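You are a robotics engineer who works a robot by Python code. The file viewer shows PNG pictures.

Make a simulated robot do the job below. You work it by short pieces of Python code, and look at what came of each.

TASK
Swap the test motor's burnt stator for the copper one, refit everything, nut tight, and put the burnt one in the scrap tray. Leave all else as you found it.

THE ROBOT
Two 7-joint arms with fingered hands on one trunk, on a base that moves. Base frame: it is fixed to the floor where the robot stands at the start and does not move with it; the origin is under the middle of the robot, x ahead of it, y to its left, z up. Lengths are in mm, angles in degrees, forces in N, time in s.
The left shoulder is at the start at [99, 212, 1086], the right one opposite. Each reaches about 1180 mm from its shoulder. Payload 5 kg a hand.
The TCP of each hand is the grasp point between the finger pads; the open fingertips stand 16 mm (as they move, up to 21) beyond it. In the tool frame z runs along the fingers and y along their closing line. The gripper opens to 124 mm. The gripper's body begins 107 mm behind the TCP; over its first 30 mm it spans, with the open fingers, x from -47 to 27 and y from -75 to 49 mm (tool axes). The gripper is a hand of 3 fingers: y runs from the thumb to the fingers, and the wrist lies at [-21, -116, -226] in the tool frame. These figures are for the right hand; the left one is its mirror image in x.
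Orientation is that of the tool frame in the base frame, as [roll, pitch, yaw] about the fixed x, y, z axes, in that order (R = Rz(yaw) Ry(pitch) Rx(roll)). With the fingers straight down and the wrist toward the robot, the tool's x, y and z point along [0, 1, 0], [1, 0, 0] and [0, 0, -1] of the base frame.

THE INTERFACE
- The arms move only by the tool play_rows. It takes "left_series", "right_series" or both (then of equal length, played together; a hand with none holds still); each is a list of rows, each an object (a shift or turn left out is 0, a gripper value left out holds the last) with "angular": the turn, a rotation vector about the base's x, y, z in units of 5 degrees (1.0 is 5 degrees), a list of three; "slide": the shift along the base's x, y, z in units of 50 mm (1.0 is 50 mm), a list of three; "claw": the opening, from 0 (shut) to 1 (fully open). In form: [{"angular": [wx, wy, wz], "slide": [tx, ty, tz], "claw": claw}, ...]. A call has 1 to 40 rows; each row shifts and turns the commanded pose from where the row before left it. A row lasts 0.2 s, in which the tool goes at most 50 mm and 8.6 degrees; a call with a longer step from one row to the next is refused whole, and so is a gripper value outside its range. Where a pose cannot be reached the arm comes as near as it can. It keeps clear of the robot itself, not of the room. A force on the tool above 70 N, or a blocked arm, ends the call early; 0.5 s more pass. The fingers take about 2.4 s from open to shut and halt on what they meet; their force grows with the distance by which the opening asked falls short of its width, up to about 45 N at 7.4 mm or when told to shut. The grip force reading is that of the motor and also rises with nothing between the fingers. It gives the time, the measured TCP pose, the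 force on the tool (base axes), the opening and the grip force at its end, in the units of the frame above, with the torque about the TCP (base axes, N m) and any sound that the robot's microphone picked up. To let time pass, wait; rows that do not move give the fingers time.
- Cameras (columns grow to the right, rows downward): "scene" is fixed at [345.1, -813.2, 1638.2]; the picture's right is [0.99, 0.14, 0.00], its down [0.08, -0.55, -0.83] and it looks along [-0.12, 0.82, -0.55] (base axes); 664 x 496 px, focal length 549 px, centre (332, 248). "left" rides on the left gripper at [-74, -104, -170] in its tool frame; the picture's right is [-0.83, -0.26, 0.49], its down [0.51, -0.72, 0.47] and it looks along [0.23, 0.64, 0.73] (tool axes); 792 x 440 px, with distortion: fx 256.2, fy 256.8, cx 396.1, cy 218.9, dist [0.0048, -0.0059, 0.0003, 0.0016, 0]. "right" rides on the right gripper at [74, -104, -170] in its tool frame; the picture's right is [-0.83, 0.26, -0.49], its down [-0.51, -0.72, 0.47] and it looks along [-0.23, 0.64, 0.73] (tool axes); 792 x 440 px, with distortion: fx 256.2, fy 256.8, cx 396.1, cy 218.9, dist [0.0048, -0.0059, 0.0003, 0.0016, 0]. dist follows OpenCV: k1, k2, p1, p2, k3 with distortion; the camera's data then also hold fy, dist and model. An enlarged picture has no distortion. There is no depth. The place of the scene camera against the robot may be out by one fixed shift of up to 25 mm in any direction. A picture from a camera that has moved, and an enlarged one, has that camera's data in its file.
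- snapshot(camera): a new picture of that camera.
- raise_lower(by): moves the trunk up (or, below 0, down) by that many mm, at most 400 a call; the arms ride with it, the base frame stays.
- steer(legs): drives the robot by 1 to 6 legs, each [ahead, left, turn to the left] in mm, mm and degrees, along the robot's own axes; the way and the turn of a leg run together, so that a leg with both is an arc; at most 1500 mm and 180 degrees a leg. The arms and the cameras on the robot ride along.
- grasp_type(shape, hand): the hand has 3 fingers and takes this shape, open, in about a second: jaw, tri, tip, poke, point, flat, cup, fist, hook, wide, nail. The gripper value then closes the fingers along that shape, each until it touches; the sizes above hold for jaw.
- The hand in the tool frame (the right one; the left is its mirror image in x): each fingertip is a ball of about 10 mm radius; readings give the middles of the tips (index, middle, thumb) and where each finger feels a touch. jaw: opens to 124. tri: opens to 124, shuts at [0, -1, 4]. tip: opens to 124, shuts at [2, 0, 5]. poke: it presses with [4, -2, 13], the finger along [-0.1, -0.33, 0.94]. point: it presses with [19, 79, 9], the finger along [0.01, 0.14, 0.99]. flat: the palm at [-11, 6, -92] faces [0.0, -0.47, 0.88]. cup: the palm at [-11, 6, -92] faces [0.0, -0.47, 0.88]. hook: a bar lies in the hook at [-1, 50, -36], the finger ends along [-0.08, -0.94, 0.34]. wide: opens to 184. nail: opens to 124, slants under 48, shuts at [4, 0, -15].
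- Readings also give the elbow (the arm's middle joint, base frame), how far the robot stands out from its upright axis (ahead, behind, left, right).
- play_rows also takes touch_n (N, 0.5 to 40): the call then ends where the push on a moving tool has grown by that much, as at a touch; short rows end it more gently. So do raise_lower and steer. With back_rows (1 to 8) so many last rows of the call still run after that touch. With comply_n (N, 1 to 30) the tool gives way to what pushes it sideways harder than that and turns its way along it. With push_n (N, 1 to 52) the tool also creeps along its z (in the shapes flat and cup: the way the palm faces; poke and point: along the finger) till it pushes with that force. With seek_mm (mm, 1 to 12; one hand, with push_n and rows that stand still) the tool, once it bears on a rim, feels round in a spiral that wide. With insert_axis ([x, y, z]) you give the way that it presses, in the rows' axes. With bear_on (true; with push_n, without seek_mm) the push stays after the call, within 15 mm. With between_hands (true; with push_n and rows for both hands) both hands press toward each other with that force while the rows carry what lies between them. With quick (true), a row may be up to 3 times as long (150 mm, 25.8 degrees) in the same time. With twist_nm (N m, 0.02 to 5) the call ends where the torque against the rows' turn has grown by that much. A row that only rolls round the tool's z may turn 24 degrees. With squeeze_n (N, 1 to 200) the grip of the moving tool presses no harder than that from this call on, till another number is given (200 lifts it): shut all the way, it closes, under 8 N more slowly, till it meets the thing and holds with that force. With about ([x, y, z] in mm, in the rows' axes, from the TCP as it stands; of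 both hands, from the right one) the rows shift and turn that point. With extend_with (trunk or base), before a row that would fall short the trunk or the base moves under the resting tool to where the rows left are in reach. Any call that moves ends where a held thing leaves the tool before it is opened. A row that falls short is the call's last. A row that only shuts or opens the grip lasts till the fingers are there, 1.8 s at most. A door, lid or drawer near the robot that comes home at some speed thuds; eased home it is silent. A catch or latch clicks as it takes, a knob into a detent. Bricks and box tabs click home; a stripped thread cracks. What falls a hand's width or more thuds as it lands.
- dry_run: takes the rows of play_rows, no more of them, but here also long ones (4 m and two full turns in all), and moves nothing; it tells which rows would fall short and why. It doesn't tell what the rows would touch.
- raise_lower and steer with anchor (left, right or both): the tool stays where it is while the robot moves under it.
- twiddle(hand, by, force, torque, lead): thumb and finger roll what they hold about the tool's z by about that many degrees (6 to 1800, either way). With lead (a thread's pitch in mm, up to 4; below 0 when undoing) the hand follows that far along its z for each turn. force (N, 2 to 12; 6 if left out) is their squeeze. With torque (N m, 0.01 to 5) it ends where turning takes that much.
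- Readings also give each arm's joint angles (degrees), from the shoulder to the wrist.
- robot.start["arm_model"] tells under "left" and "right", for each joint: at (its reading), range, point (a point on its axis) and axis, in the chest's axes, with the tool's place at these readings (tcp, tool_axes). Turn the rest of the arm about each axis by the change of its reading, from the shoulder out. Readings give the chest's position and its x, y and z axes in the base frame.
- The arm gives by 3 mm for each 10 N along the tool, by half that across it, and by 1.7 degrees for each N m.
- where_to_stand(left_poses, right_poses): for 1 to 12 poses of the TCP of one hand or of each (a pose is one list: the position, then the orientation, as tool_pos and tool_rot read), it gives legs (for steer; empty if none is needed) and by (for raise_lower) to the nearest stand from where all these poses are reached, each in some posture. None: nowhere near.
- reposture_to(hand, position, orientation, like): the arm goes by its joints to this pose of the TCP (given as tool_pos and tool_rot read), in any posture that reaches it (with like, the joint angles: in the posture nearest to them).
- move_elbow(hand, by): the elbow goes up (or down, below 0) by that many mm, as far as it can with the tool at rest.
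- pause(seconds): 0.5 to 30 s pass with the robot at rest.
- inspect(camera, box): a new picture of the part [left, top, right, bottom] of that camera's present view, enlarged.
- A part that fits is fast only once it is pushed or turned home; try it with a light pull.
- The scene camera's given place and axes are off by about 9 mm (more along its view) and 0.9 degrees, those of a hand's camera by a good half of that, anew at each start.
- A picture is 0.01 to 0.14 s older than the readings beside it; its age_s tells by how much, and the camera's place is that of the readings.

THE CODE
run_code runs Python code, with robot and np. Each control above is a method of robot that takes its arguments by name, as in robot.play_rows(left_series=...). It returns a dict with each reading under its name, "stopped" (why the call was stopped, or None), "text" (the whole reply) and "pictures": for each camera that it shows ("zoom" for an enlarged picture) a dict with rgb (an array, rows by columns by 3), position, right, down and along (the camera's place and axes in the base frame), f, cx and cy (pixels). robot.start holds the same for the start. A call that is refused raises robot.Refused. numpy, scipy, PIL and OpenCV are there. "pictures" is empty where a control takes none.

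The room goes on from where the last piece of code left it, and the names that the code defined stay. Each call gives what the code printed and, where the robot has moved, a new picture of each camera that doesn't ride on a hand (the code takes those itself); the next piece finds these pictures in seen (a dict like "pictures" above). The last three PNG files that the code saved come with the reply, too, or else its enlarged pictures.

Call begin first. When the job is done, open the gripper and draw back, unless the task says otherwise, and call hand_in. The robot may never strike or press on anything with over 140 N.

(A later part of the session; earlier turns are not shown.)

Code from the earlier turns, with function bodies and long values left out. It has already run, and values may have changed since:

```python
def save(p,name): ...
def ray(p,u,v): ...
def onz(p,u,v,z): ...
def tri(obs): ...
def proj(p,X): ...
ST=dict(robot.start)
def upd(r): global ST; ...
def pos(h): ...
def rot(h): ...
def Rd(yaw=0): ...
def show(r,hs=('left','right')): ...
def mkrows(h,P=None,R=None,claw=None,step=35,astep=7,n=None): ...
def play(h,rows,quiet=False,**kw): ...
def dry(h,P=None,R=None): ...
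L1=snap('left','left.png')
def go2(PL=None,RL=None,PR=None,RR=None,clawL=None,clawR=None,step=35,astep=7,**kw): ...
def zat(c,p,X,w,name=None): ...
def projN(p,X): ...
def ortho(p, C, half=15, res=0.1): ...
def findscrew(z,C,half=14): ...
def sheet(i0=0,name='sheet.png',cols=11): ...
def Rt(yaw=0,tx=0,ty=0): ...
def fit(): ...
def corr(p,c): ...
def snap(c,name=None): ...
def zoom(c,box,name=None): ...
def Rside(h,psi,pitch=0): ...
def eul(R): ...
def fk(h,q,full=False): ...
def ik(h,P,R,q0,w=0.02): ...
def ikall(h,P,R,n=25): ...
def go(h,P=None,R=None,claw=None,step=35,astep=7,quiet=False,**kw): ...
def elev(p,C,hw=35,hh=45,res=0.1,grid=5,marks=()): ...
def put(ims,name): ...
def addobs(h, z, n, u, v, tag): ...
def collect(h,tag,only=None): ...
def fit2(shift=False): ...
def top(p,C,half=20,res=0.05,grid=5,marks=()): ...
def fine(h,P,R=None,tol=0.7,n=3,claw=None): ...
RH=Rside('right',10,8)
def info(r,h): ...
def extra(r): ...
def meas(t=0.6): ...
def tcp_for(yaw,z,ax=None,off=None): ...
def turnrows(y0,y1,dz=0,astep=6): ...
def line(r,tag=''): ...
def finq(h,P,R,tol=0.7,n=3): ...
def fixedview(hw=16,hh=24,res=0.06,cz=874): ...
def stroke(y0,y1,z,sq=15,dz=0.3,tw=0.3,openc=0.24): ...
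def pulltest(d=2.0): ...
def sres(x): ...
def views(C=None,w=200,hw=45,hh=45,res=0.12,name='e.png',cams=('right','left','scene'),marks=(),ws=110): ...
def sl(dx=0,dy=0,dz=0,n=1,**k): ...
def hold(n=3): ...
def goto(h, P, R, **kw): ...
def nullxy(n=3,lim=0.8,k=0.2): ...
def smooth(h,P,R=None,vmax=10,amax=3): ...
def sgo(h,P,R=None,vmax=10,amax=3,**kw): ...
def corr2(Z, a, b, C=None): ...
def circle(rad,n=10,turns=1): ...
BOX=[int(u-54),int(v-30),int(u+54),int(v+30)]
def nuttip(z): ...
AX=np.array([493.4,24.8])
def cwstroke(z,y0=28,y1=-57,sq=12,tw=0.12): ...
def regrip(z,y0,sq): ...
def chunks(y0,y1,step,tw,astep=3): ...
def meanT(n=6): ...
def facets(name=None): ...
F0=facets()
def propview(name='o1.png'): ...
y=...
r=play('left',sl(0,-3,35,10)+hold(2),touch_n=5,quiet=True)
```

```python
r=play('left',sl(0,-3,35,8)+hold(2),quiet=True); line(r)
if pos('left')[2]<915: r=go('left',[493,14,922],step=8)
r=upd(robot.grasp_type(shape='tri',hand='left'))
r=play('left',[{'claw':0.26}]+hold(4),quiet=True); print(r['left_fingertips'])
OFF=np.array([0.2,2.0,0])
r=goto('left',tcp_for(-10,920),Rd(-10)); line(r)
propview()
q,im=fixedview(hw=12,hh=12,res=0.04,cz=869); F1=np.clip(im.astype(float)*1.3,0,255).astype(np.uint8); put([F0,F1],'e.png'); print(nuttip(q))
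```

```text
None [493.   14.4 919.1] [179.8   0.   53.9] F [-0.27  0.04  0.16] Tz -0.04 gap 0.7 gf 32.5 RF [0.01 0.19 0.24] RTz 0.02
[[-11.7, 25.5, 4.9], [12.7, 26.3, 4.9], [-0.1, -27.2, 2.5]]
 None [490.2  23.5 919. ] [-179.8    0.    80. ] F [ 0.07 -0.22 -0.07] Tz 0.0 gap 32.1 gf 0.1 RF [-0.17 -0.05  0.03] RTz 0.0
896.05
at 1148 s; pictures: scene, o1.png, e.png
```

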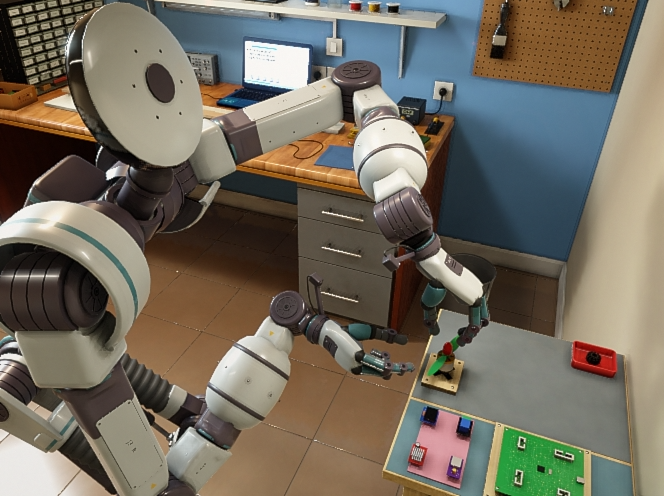

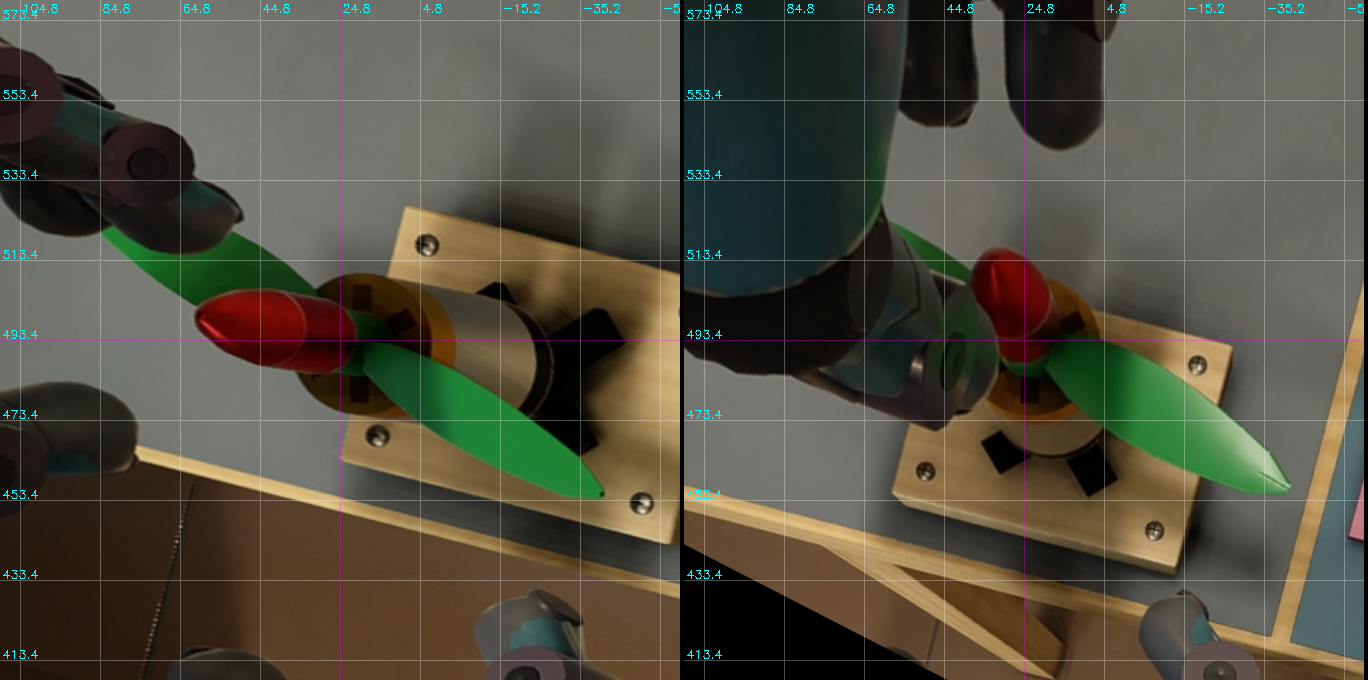

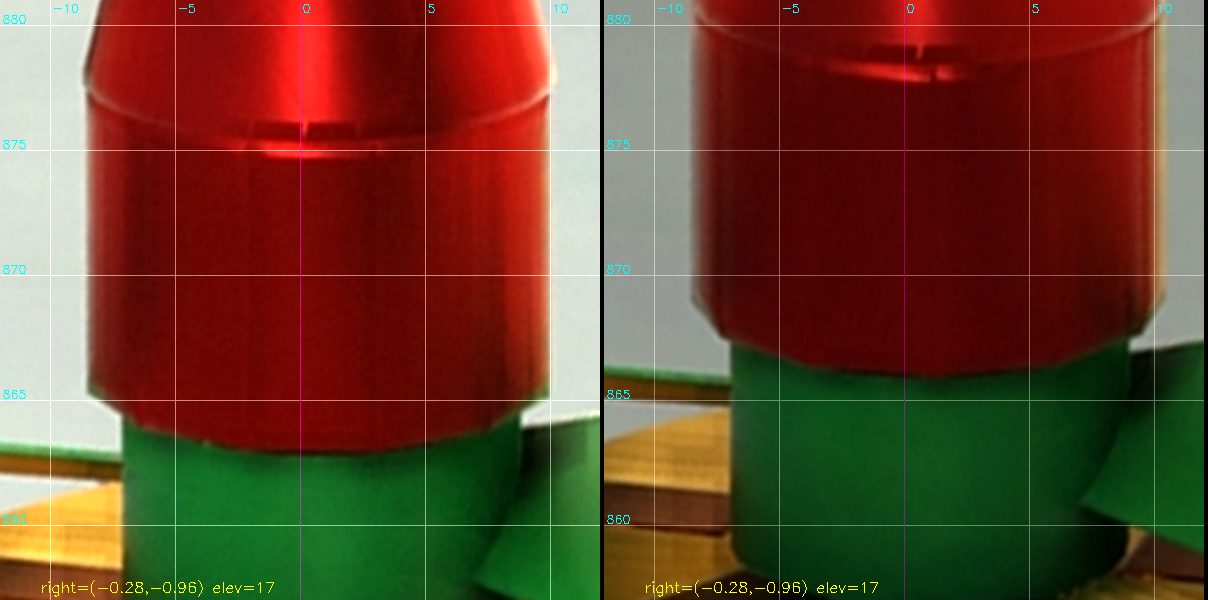

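```python
r=play('left',mkrows('left',tcp_for(-8,900),Rd(-8),n=3)+hold(2),quiet=True)
r=play('left',sl(0,0,880-pos('left')[2],10),touch_n=2.5,quiet=True); line(r)
r=play('left',hold(3),quiet=True); line(r); print(tcp_for(-8,880))
r=play('left',[{'claw':0.0}]+hold(4),squeeze_n=7,quiet=True); line(r,'grip'); info(r,'left'); nullxy(3,1.0,0.2)
r=play('left',[{'claw':0.0}]+hold(4),squeeze_n=22,quiet=True); line(r,'grip'); info(r,'left'); nullxy(3,1.5,0.15)
T=meanT(3)
Z=views([AX[0],AX[1],872],w=150,hw=30,hh=30,res=0.11)
```

```text
None [492.1  26.8 882.4] [-179.7    0.1   82. ] F [-0.2  0.4  0.1] Tz 0.0 gap 32.1 gf 0.0 RF [-0.3  0.7 -0.2] RTz -0.03
 None [492.   26.8 882.3] [-179.7    0.1   82. ] F [ 0.08 -0.11  0.01] Tz 0.01 gap 32.1 gf 0.2 RF [ 0.11  0.22 -0.26] RTz -0.01
[491.39  24.88 880.  ]
grip None [492.5  26.9 882.3] [-179.7    0.1   82. ] F [1.45 0.01 0.26] Tz 0.0 gap 10.7 gf 5.4 RF [-0.18  0.1   0.14] RTz -0.03
left tips [[-12.5, 15.7, 5.0], [12.4, 12.6, 5.2], [-0.1, -15.8, 3.2]] touch [[-6.7, 10.0, 4.8], [7.0, 9.0, 5.0], [-0.2, -5.6, 4.7]] meanF [1.45, 0.01, 0.26] sound []
null None [492.6  26.8 882.1] [-179.7    0.1   82. ] F [ 1.07 -0.04 -0.11] Tz 0.03 gap 12.2 gf 5.1 RF [-0.09  0.16  0.08] RTz -0.01
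null None [492.6  26.8 882.1] [-179.7    0.1   82. ] F [ 0.98  0.53 -0.35] Tz 0.01 gap 12.2 gf 5.2 RF [-0.07 -0.12  0.07] RTz 0.02
null None [492.1  27.  881. ] [-179.7    0.1   82. ] F [0.5  1.99 0.26] Tz -0.02 gap 10.5 gf 6.6 RF [0.09 0.13 0.11] RTz -0.04
grip None [491.4  26.9 881.4] [-179.6    0.1   81.9] F [-0.72  3.26  0.03] Tz 0.02 gap 10.8 gf 21.7 RF [ 0.02  0.13 -0.06] RTz -0.01
left tips [[-12.8, 14.3, 4.0], [12.9, 10.5, 3.6], [-1.3, -12.9, 3.1]] touch [[-6.7, 11.5, 4.3], [7.5, 7.5, 4.6], [-1.3, -5.7, 4.5]] meanF [-0.72, 3.26, 0.03] sound []
null None [491.4  26.9 881.4] [-179.6    0.1   81.9] F [-1.14  3.66  0.  ] Tz 0.01 gap 10.9 gf 22.0 RF [ 0.07 -0.43 -0.19] RTz 0.03
null None [491.4  27.1 881.4] [-179.6    0.2   81.9] F [-2.35  1.58  0.19] Tz -0.02 gap 10.7 gf 22.2 RF [0.19 0.03 0.07] RTz -0.01
null None [491.   27.  881.6] [-179.7    0.2   81.8] F [-0.9   0.55  0.1 ] Tz -0.03 gap 10.3 gf 15.2 RF [ 0.03 -0.05  0.03] RTz -0.01
   T [-0.02  0.02 -0.03] F [-1.58, -0.98, 0.23] gf 15.3 yaw -8.2 [-12.9, 14.2, 3.9] [0.0, -12.8, 2.4] [[-6.9, 10.8, 4.5], [7.4, 7.4, 3.3], [0.5, -6.8, 3.5]]
at 1165 s; pictures: scene, e.png
```

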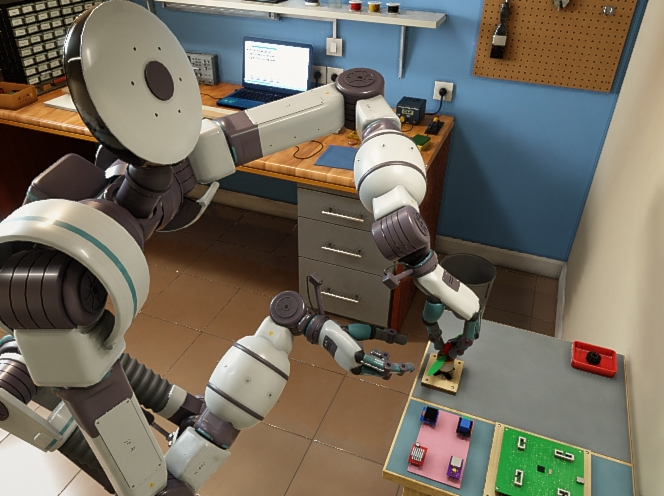

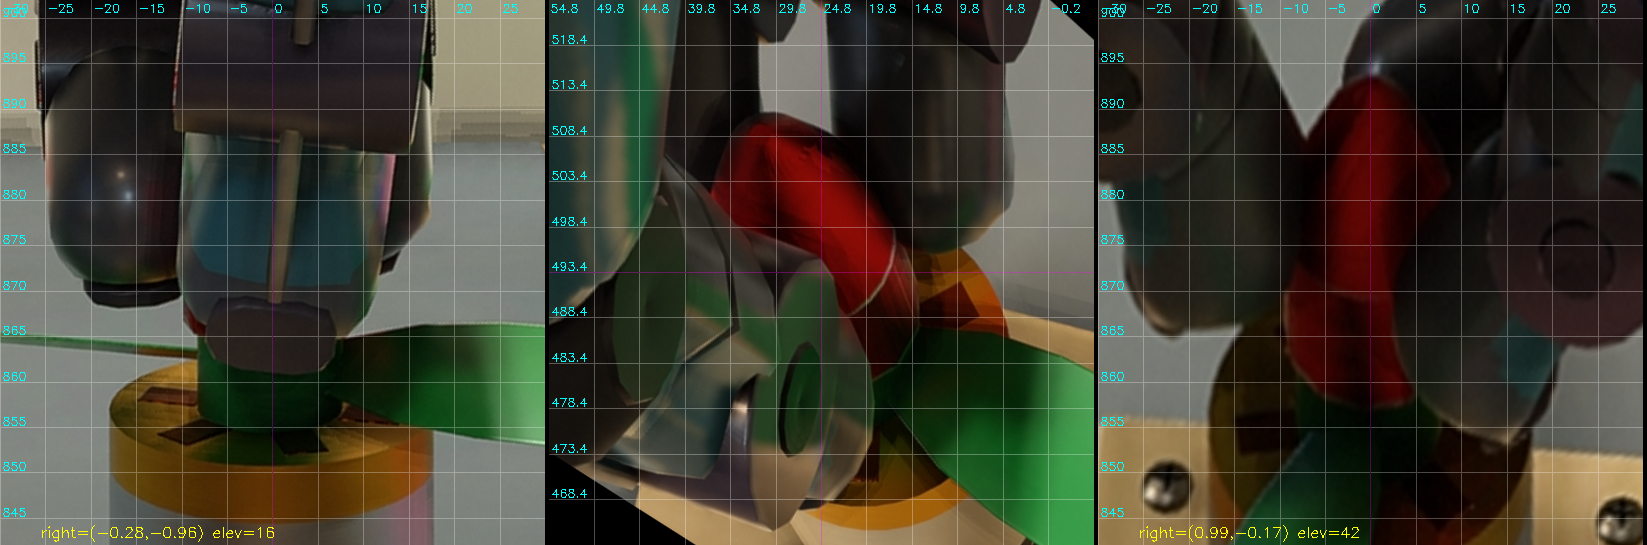

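```python
OFF=np.array([-1.0,3.0,0])
r=play('left',[{'claw':0.0}]+hold(3),squeeze_n=28,quiet=True); line(r)
y=-8
for i in range(14):
    r=play('left',turnrows(y,y-3,0,astep=1.5),twist_nm=0.3,quiet=True); y-=3
    if r['stopped']: print(r['stopped'])
    for l in r['text'].split('\n'):
        if any(w in l for w in ('sound','click','crack','heard')): print(l)
    T=meanT(3)
    F=np.array(ST['left_mean force'])
    if T[2]>0.27 or r['stopped'] or np.hypot(F[0],F[1])>8 or abs(ST['left_fingertips'][2][0])>5: break
    nullxy(1,3.0,0.12)
```

```text
None [491.   27.3 881.5] [-179.7    0.1   81.8] F [-1.83 -0.51  0.08] Tz 0.02 gap 10.3 gf 19.4 RF [-0.05  0.3  -0.29] RTz -0.01
   T [-0.01  0.04  0.03] F [-3.36, -1.3, -0.14] gf 28.1 yaw -11.3 [-12.4, 14.8, 3.7] [-0.5, -13.5, 1.6] [[-7.0, 9.6, 4.0], [6.6, 7.4, 4.0], [-2.1, -6.1, 4.2]]
null None [490.7  26.9 882.8] [-179.7    0.1   78.8] F [-1.15  0.59  0.44] Tz 0.04 gap 7.6 gf 28.2 RF [ 0.09 -0.16 -0.03] RTz -0.01
   T [0.02 0.   0.09] F [-0.47, 1.02, 2.44] gf 28.1 yaw -13.8 [-13.1, 14.6, 4.2] [0.0, -11.9, 3.1] [[-8.7, 10.9, 4.4], [6.2, 7.2, 4.9], [-0.9, -5.1, 4.7]]
   T [-0.01  0.01  0.12] F [-0.14, 1.03, 2.6] gf 28.0 yaw -17.0 [-12.8, 14.6, 4.7] [0.0, -11.9, 3.1] [[-8.4, 10.1, 5.1], [7.1, 7.4, 5.2], [-1.5, -5.5, 4.0]]
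   T [ 0.   -0.02  0.09] F [0.91, 1.8, 2.53] gf 27.5 yaw -19.9 [-12.1, 16.4, 4.8] [-0.7, -11.9, 3.0] [[-8.8, 11.4, 5.6], [6.9, 7.4, 5.8], [-2.3, -5.2, 4.0]]
   T [ 0.03 -0.04  0.13] F [2.11, 3.28, 2.64] gf 27.5 yaw -23.0 [-12.1, 16.4, 4.8] [-0.7, -11.9, 3.0] [[-8.1, 10.6, 5.0], [6.7, 6.9, 5.4], [-2.6, -5.2, 4.9]]
null None [491.4  29.3 882.7] [179.9   0.4  67. ] F [-0.08  2.94  2.84] Tz 0.19 gap 5.7 gf 28.2 RF [0.03 0.07 0.28] RTz 0.01
   T [-0.03 -0.    0.18] F [0.29, 2.82, 2.6] gf 28.0 yaw -25.8 [-12.2, 16.0, 5.5] [-0.7, -11.9, 3.0] [[-8.7, 11.5, 6.6], [6.4, 6.2, 6.2], [-0.4, -4.3, 3.8]]
   T [0.   0.01 0.24] F [-0.38, 2.72, 2.57] gf 28.0 yaw -28.6 [-10.9, 16.7, 5.4] [0.4, -12.1, 3.4] [[-8.3, 10.7, 6.1], [7.4, 6.9, 4.9], [-1.6, -4.0, 3.7]]
   T [ 0.01 -0.01  0.28] F [0.69, 1.88, 2.6] gf 28.2 yaw -31.5 [-11.8, 16.9, 4.9] [0.3, -10.8, 3.4] [[-7.7, 12.0, 5.8], [7.4, 6.7, 5.6], [-0.3, -3.8, 4.2]]
at 1186 s; pictures: scene
```

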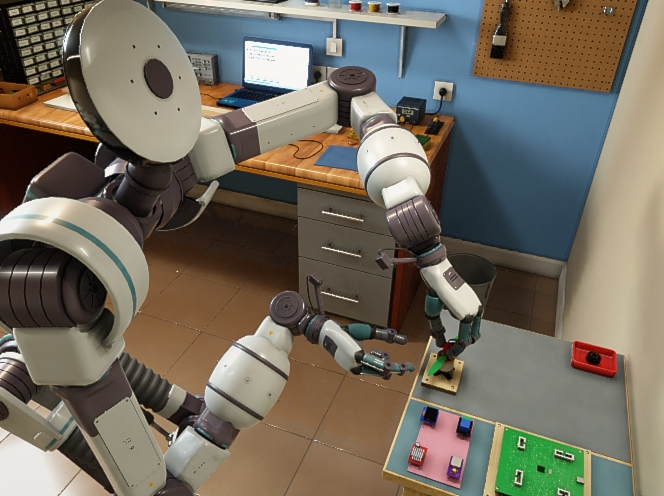

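```python
r=play('left',[{'claw':0.1},{'claw':0.15},{'claw':0.2},{'claw':0.26},{'claw':0.3},{},{}],quiet=True); line(r); extra(r)
r=play('left',sl(0,0,42,8)+hold(2),quiet=True); line(r)
if pos('left')[2]<915: r=go('left',[pos('left')[0],pos('left')[1],924],step=8)
r=sgo('left',[530,110,930],Rd(0),vmax=14); r=meas(1.0)
propview()
ZREF=zoom('right',BOX)
q,im=fixedview(hw=12,hh=12,res=0.04,cz=869); F2=np.clip(im.astype(float)*1.3,0,255).astype(np.uint8); put([F1,F2],'e0.png'); print(nuttip(q))
Z=views([AX[0],AX[1],855],w=160,hw=30,hh=42,res=0.11)
```

```text
None [492.2  30.4 882.7] [179.7   0.3  58. ] F [0.36 0.9  0.6 ] Tz 0.0 gap 36.1 gf 0.1 RF [-0.02 -0.13 -0.04] RTz 0.0
   > left joints allow a turn about the tool's z of: [210.0, -130.0]
   > stops so far: 1
 None [491.7  27.5 923.3] [179.8   0.3  58. ] F [-0.04  0.04  0.1 ] Tz 0.0 gap 36.1 gf 0.0 RF [ 0.01 -0.05  0.13] RTz -0.03
893.95
at 1196 s; pictures: scene, o1.png, e0.png, e.png
```

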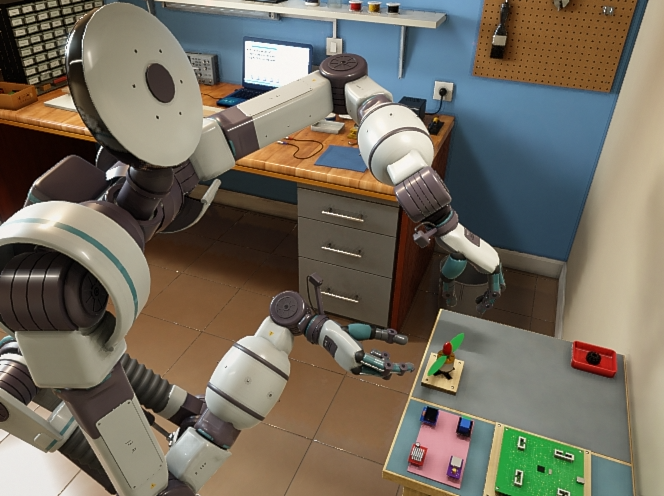

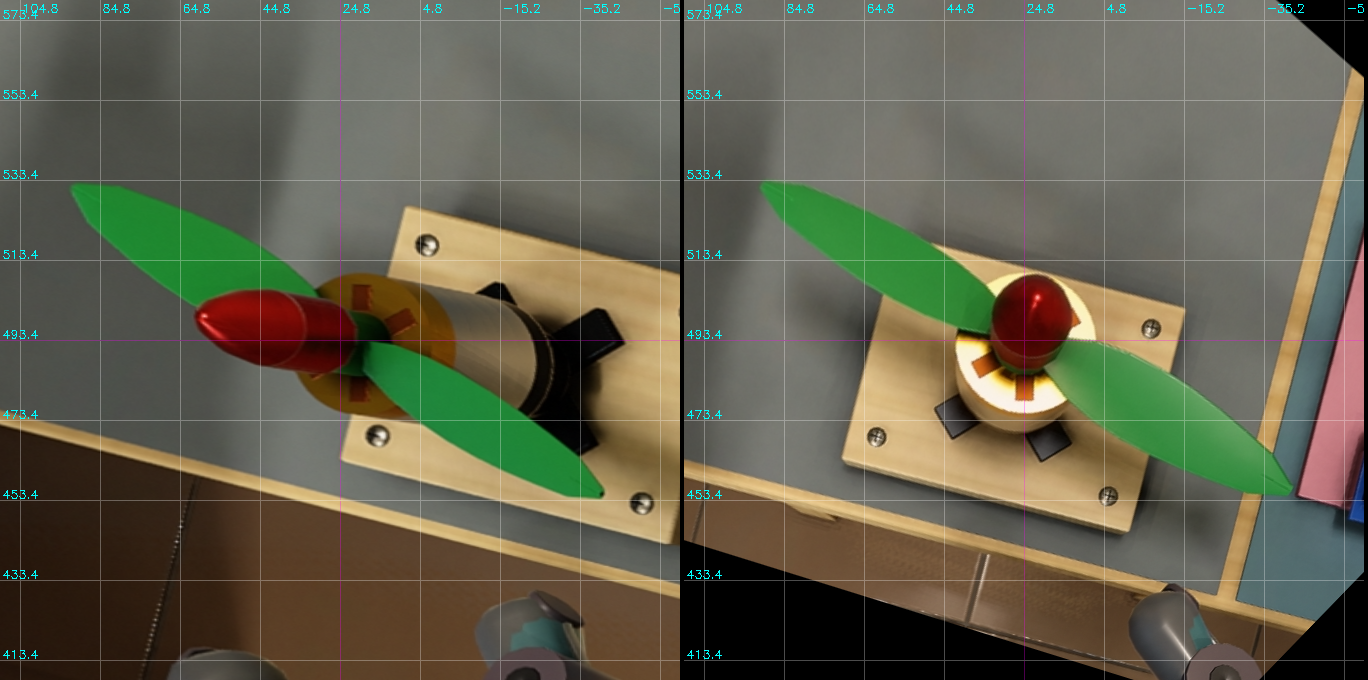

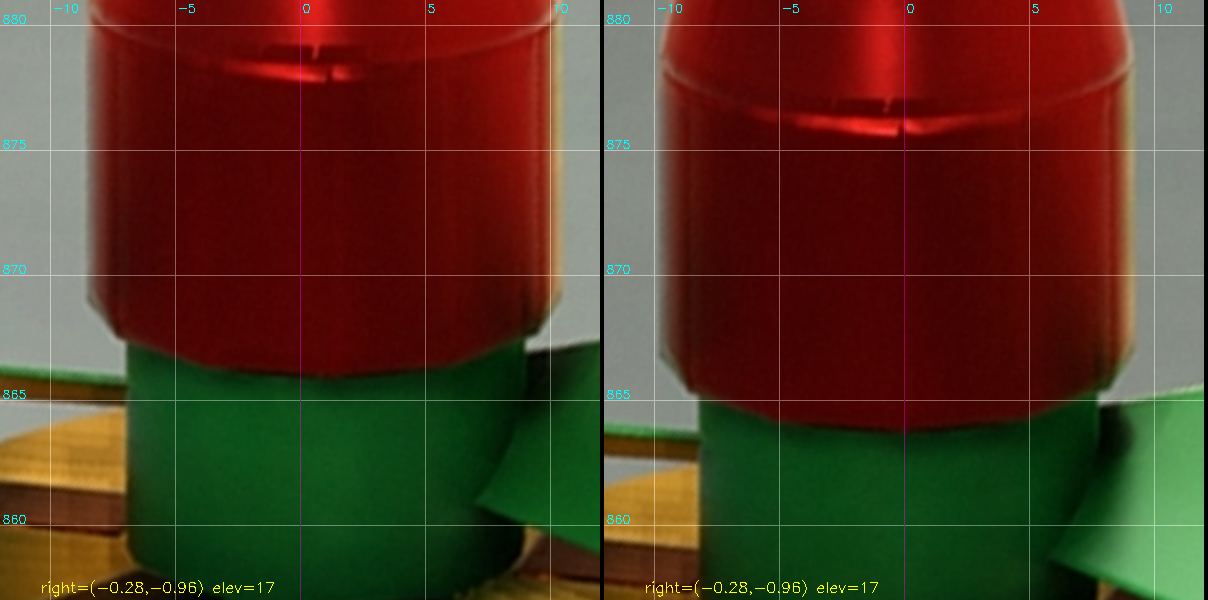

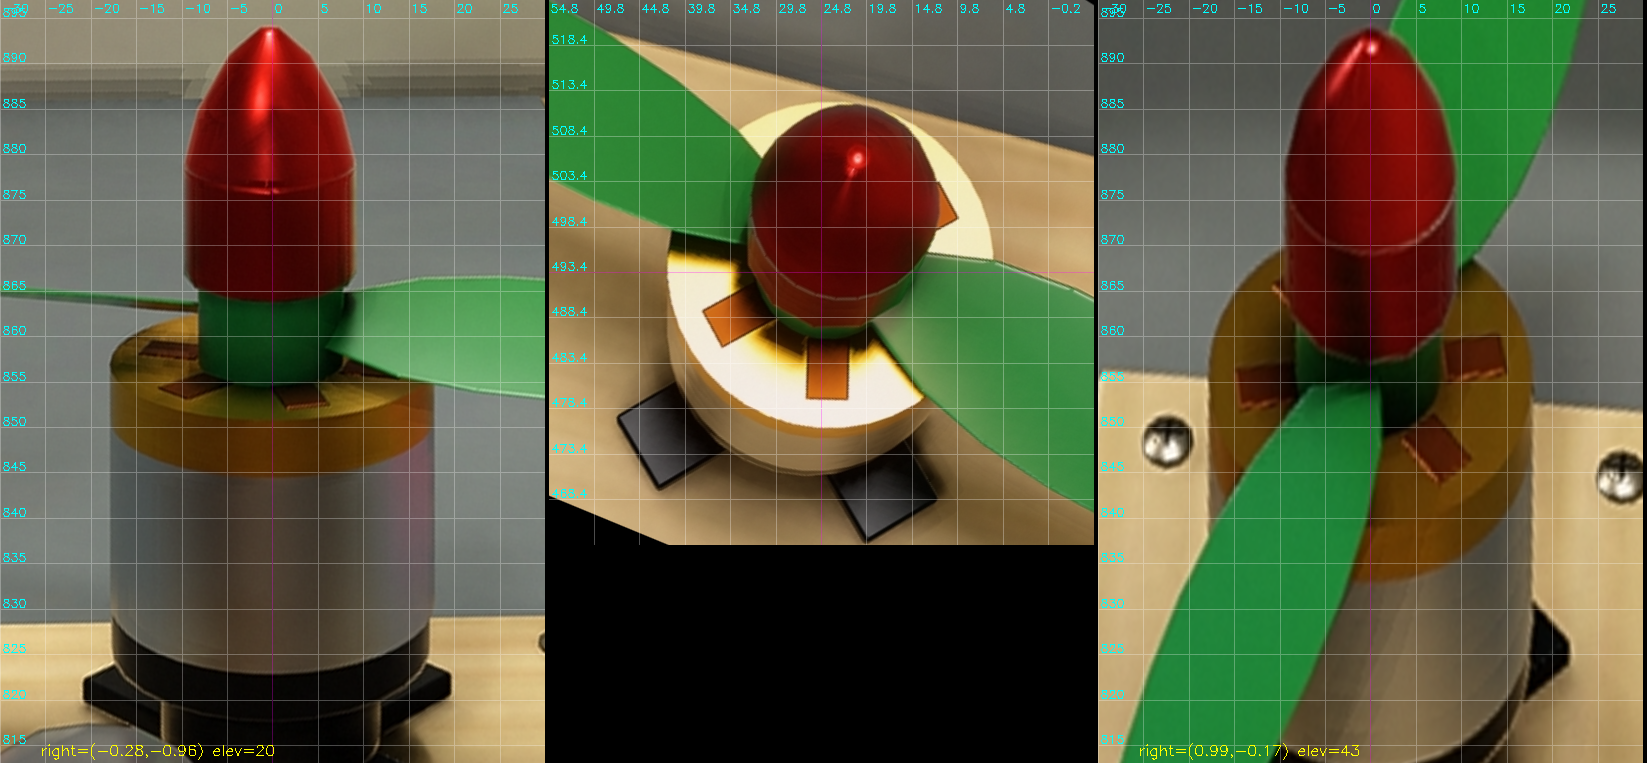

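```python
r=sgo('right',[395,-40,930],RH,vmax=12); play('right',[{'claw':1.0},{},{}],quiet=True)
r=sgo('left',[500,250,1040],Rd(0),vmax=18); play('left',[{'claw':1.0},{},{}],quiet=True)
r=meas(2.0); show(r)
p=snap('left')
put([top(corr(L1,'left'),[640,-60,812],280,0.8,1000),top(p,[640,-60,812],280,0.8,1000)],'o2.png')
S=snap('scene'); zoom('scene',[400,300,664,496],'z1.png')
z=zat('left',p,[812,105,812],110,'z2.png')
```

```text
t 1217.0 stopped: None
  left [499.8, 249.0, 1039.8] [179.9, 0.0, 89.8] F [0.2, 0.3, 0.8] T [0.0, -0.01, -0.02] gap 117.2 gf 0.1
  right [394.2, -39.0, 929.7] [-177.7, -82.2, 7.6] F [0.7, 0.7, -0.1] T [-0.02, 0.02, 0.0] gap 112.7 gf 0.1
at 1220 s; pictures: scene, o2.png, z1.png, z2.png
```

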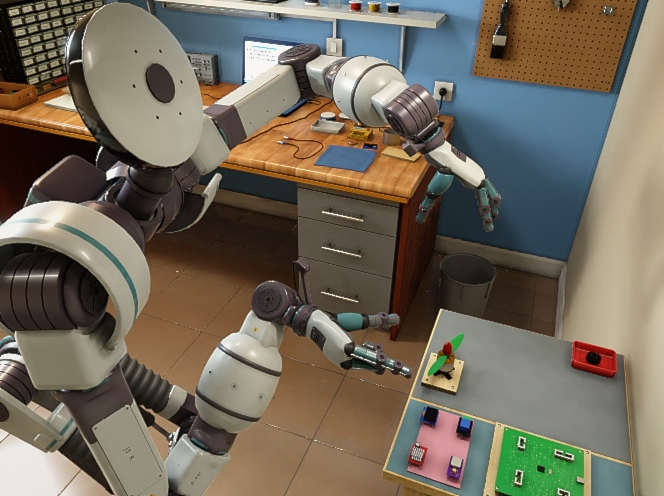

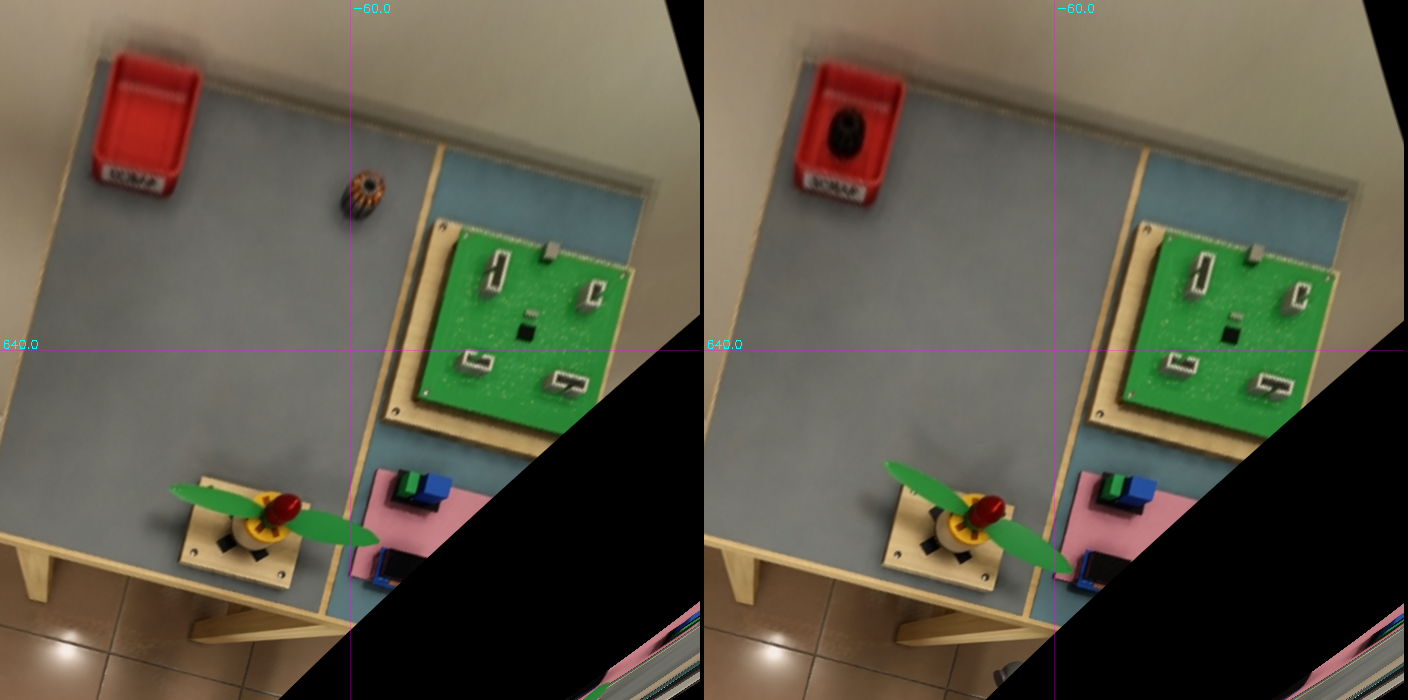

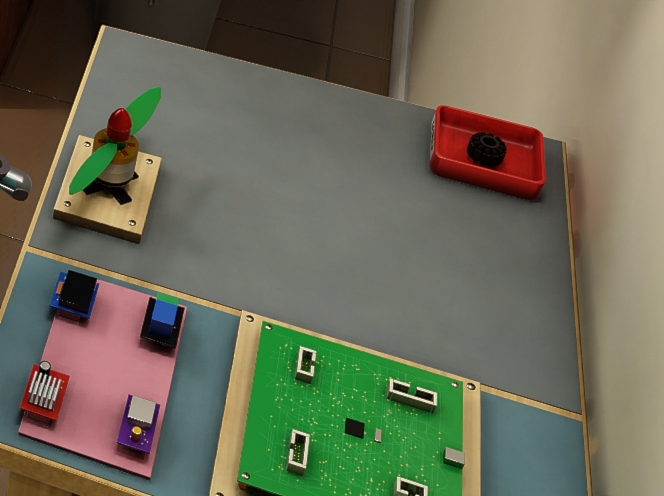

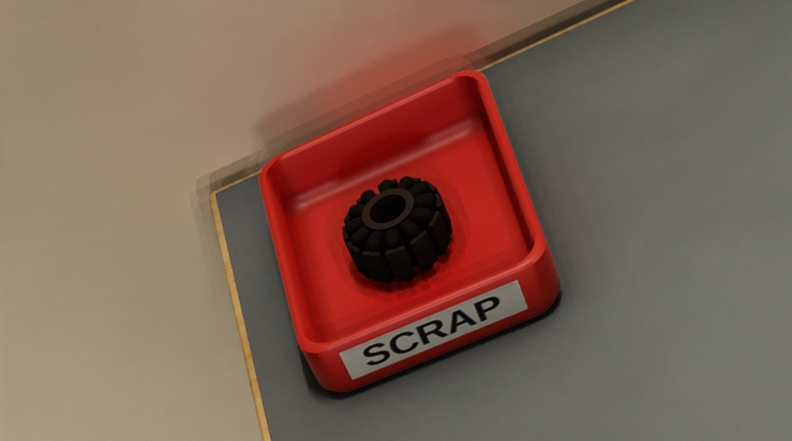

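Request:
hand_in()

```text
Handed in.
```

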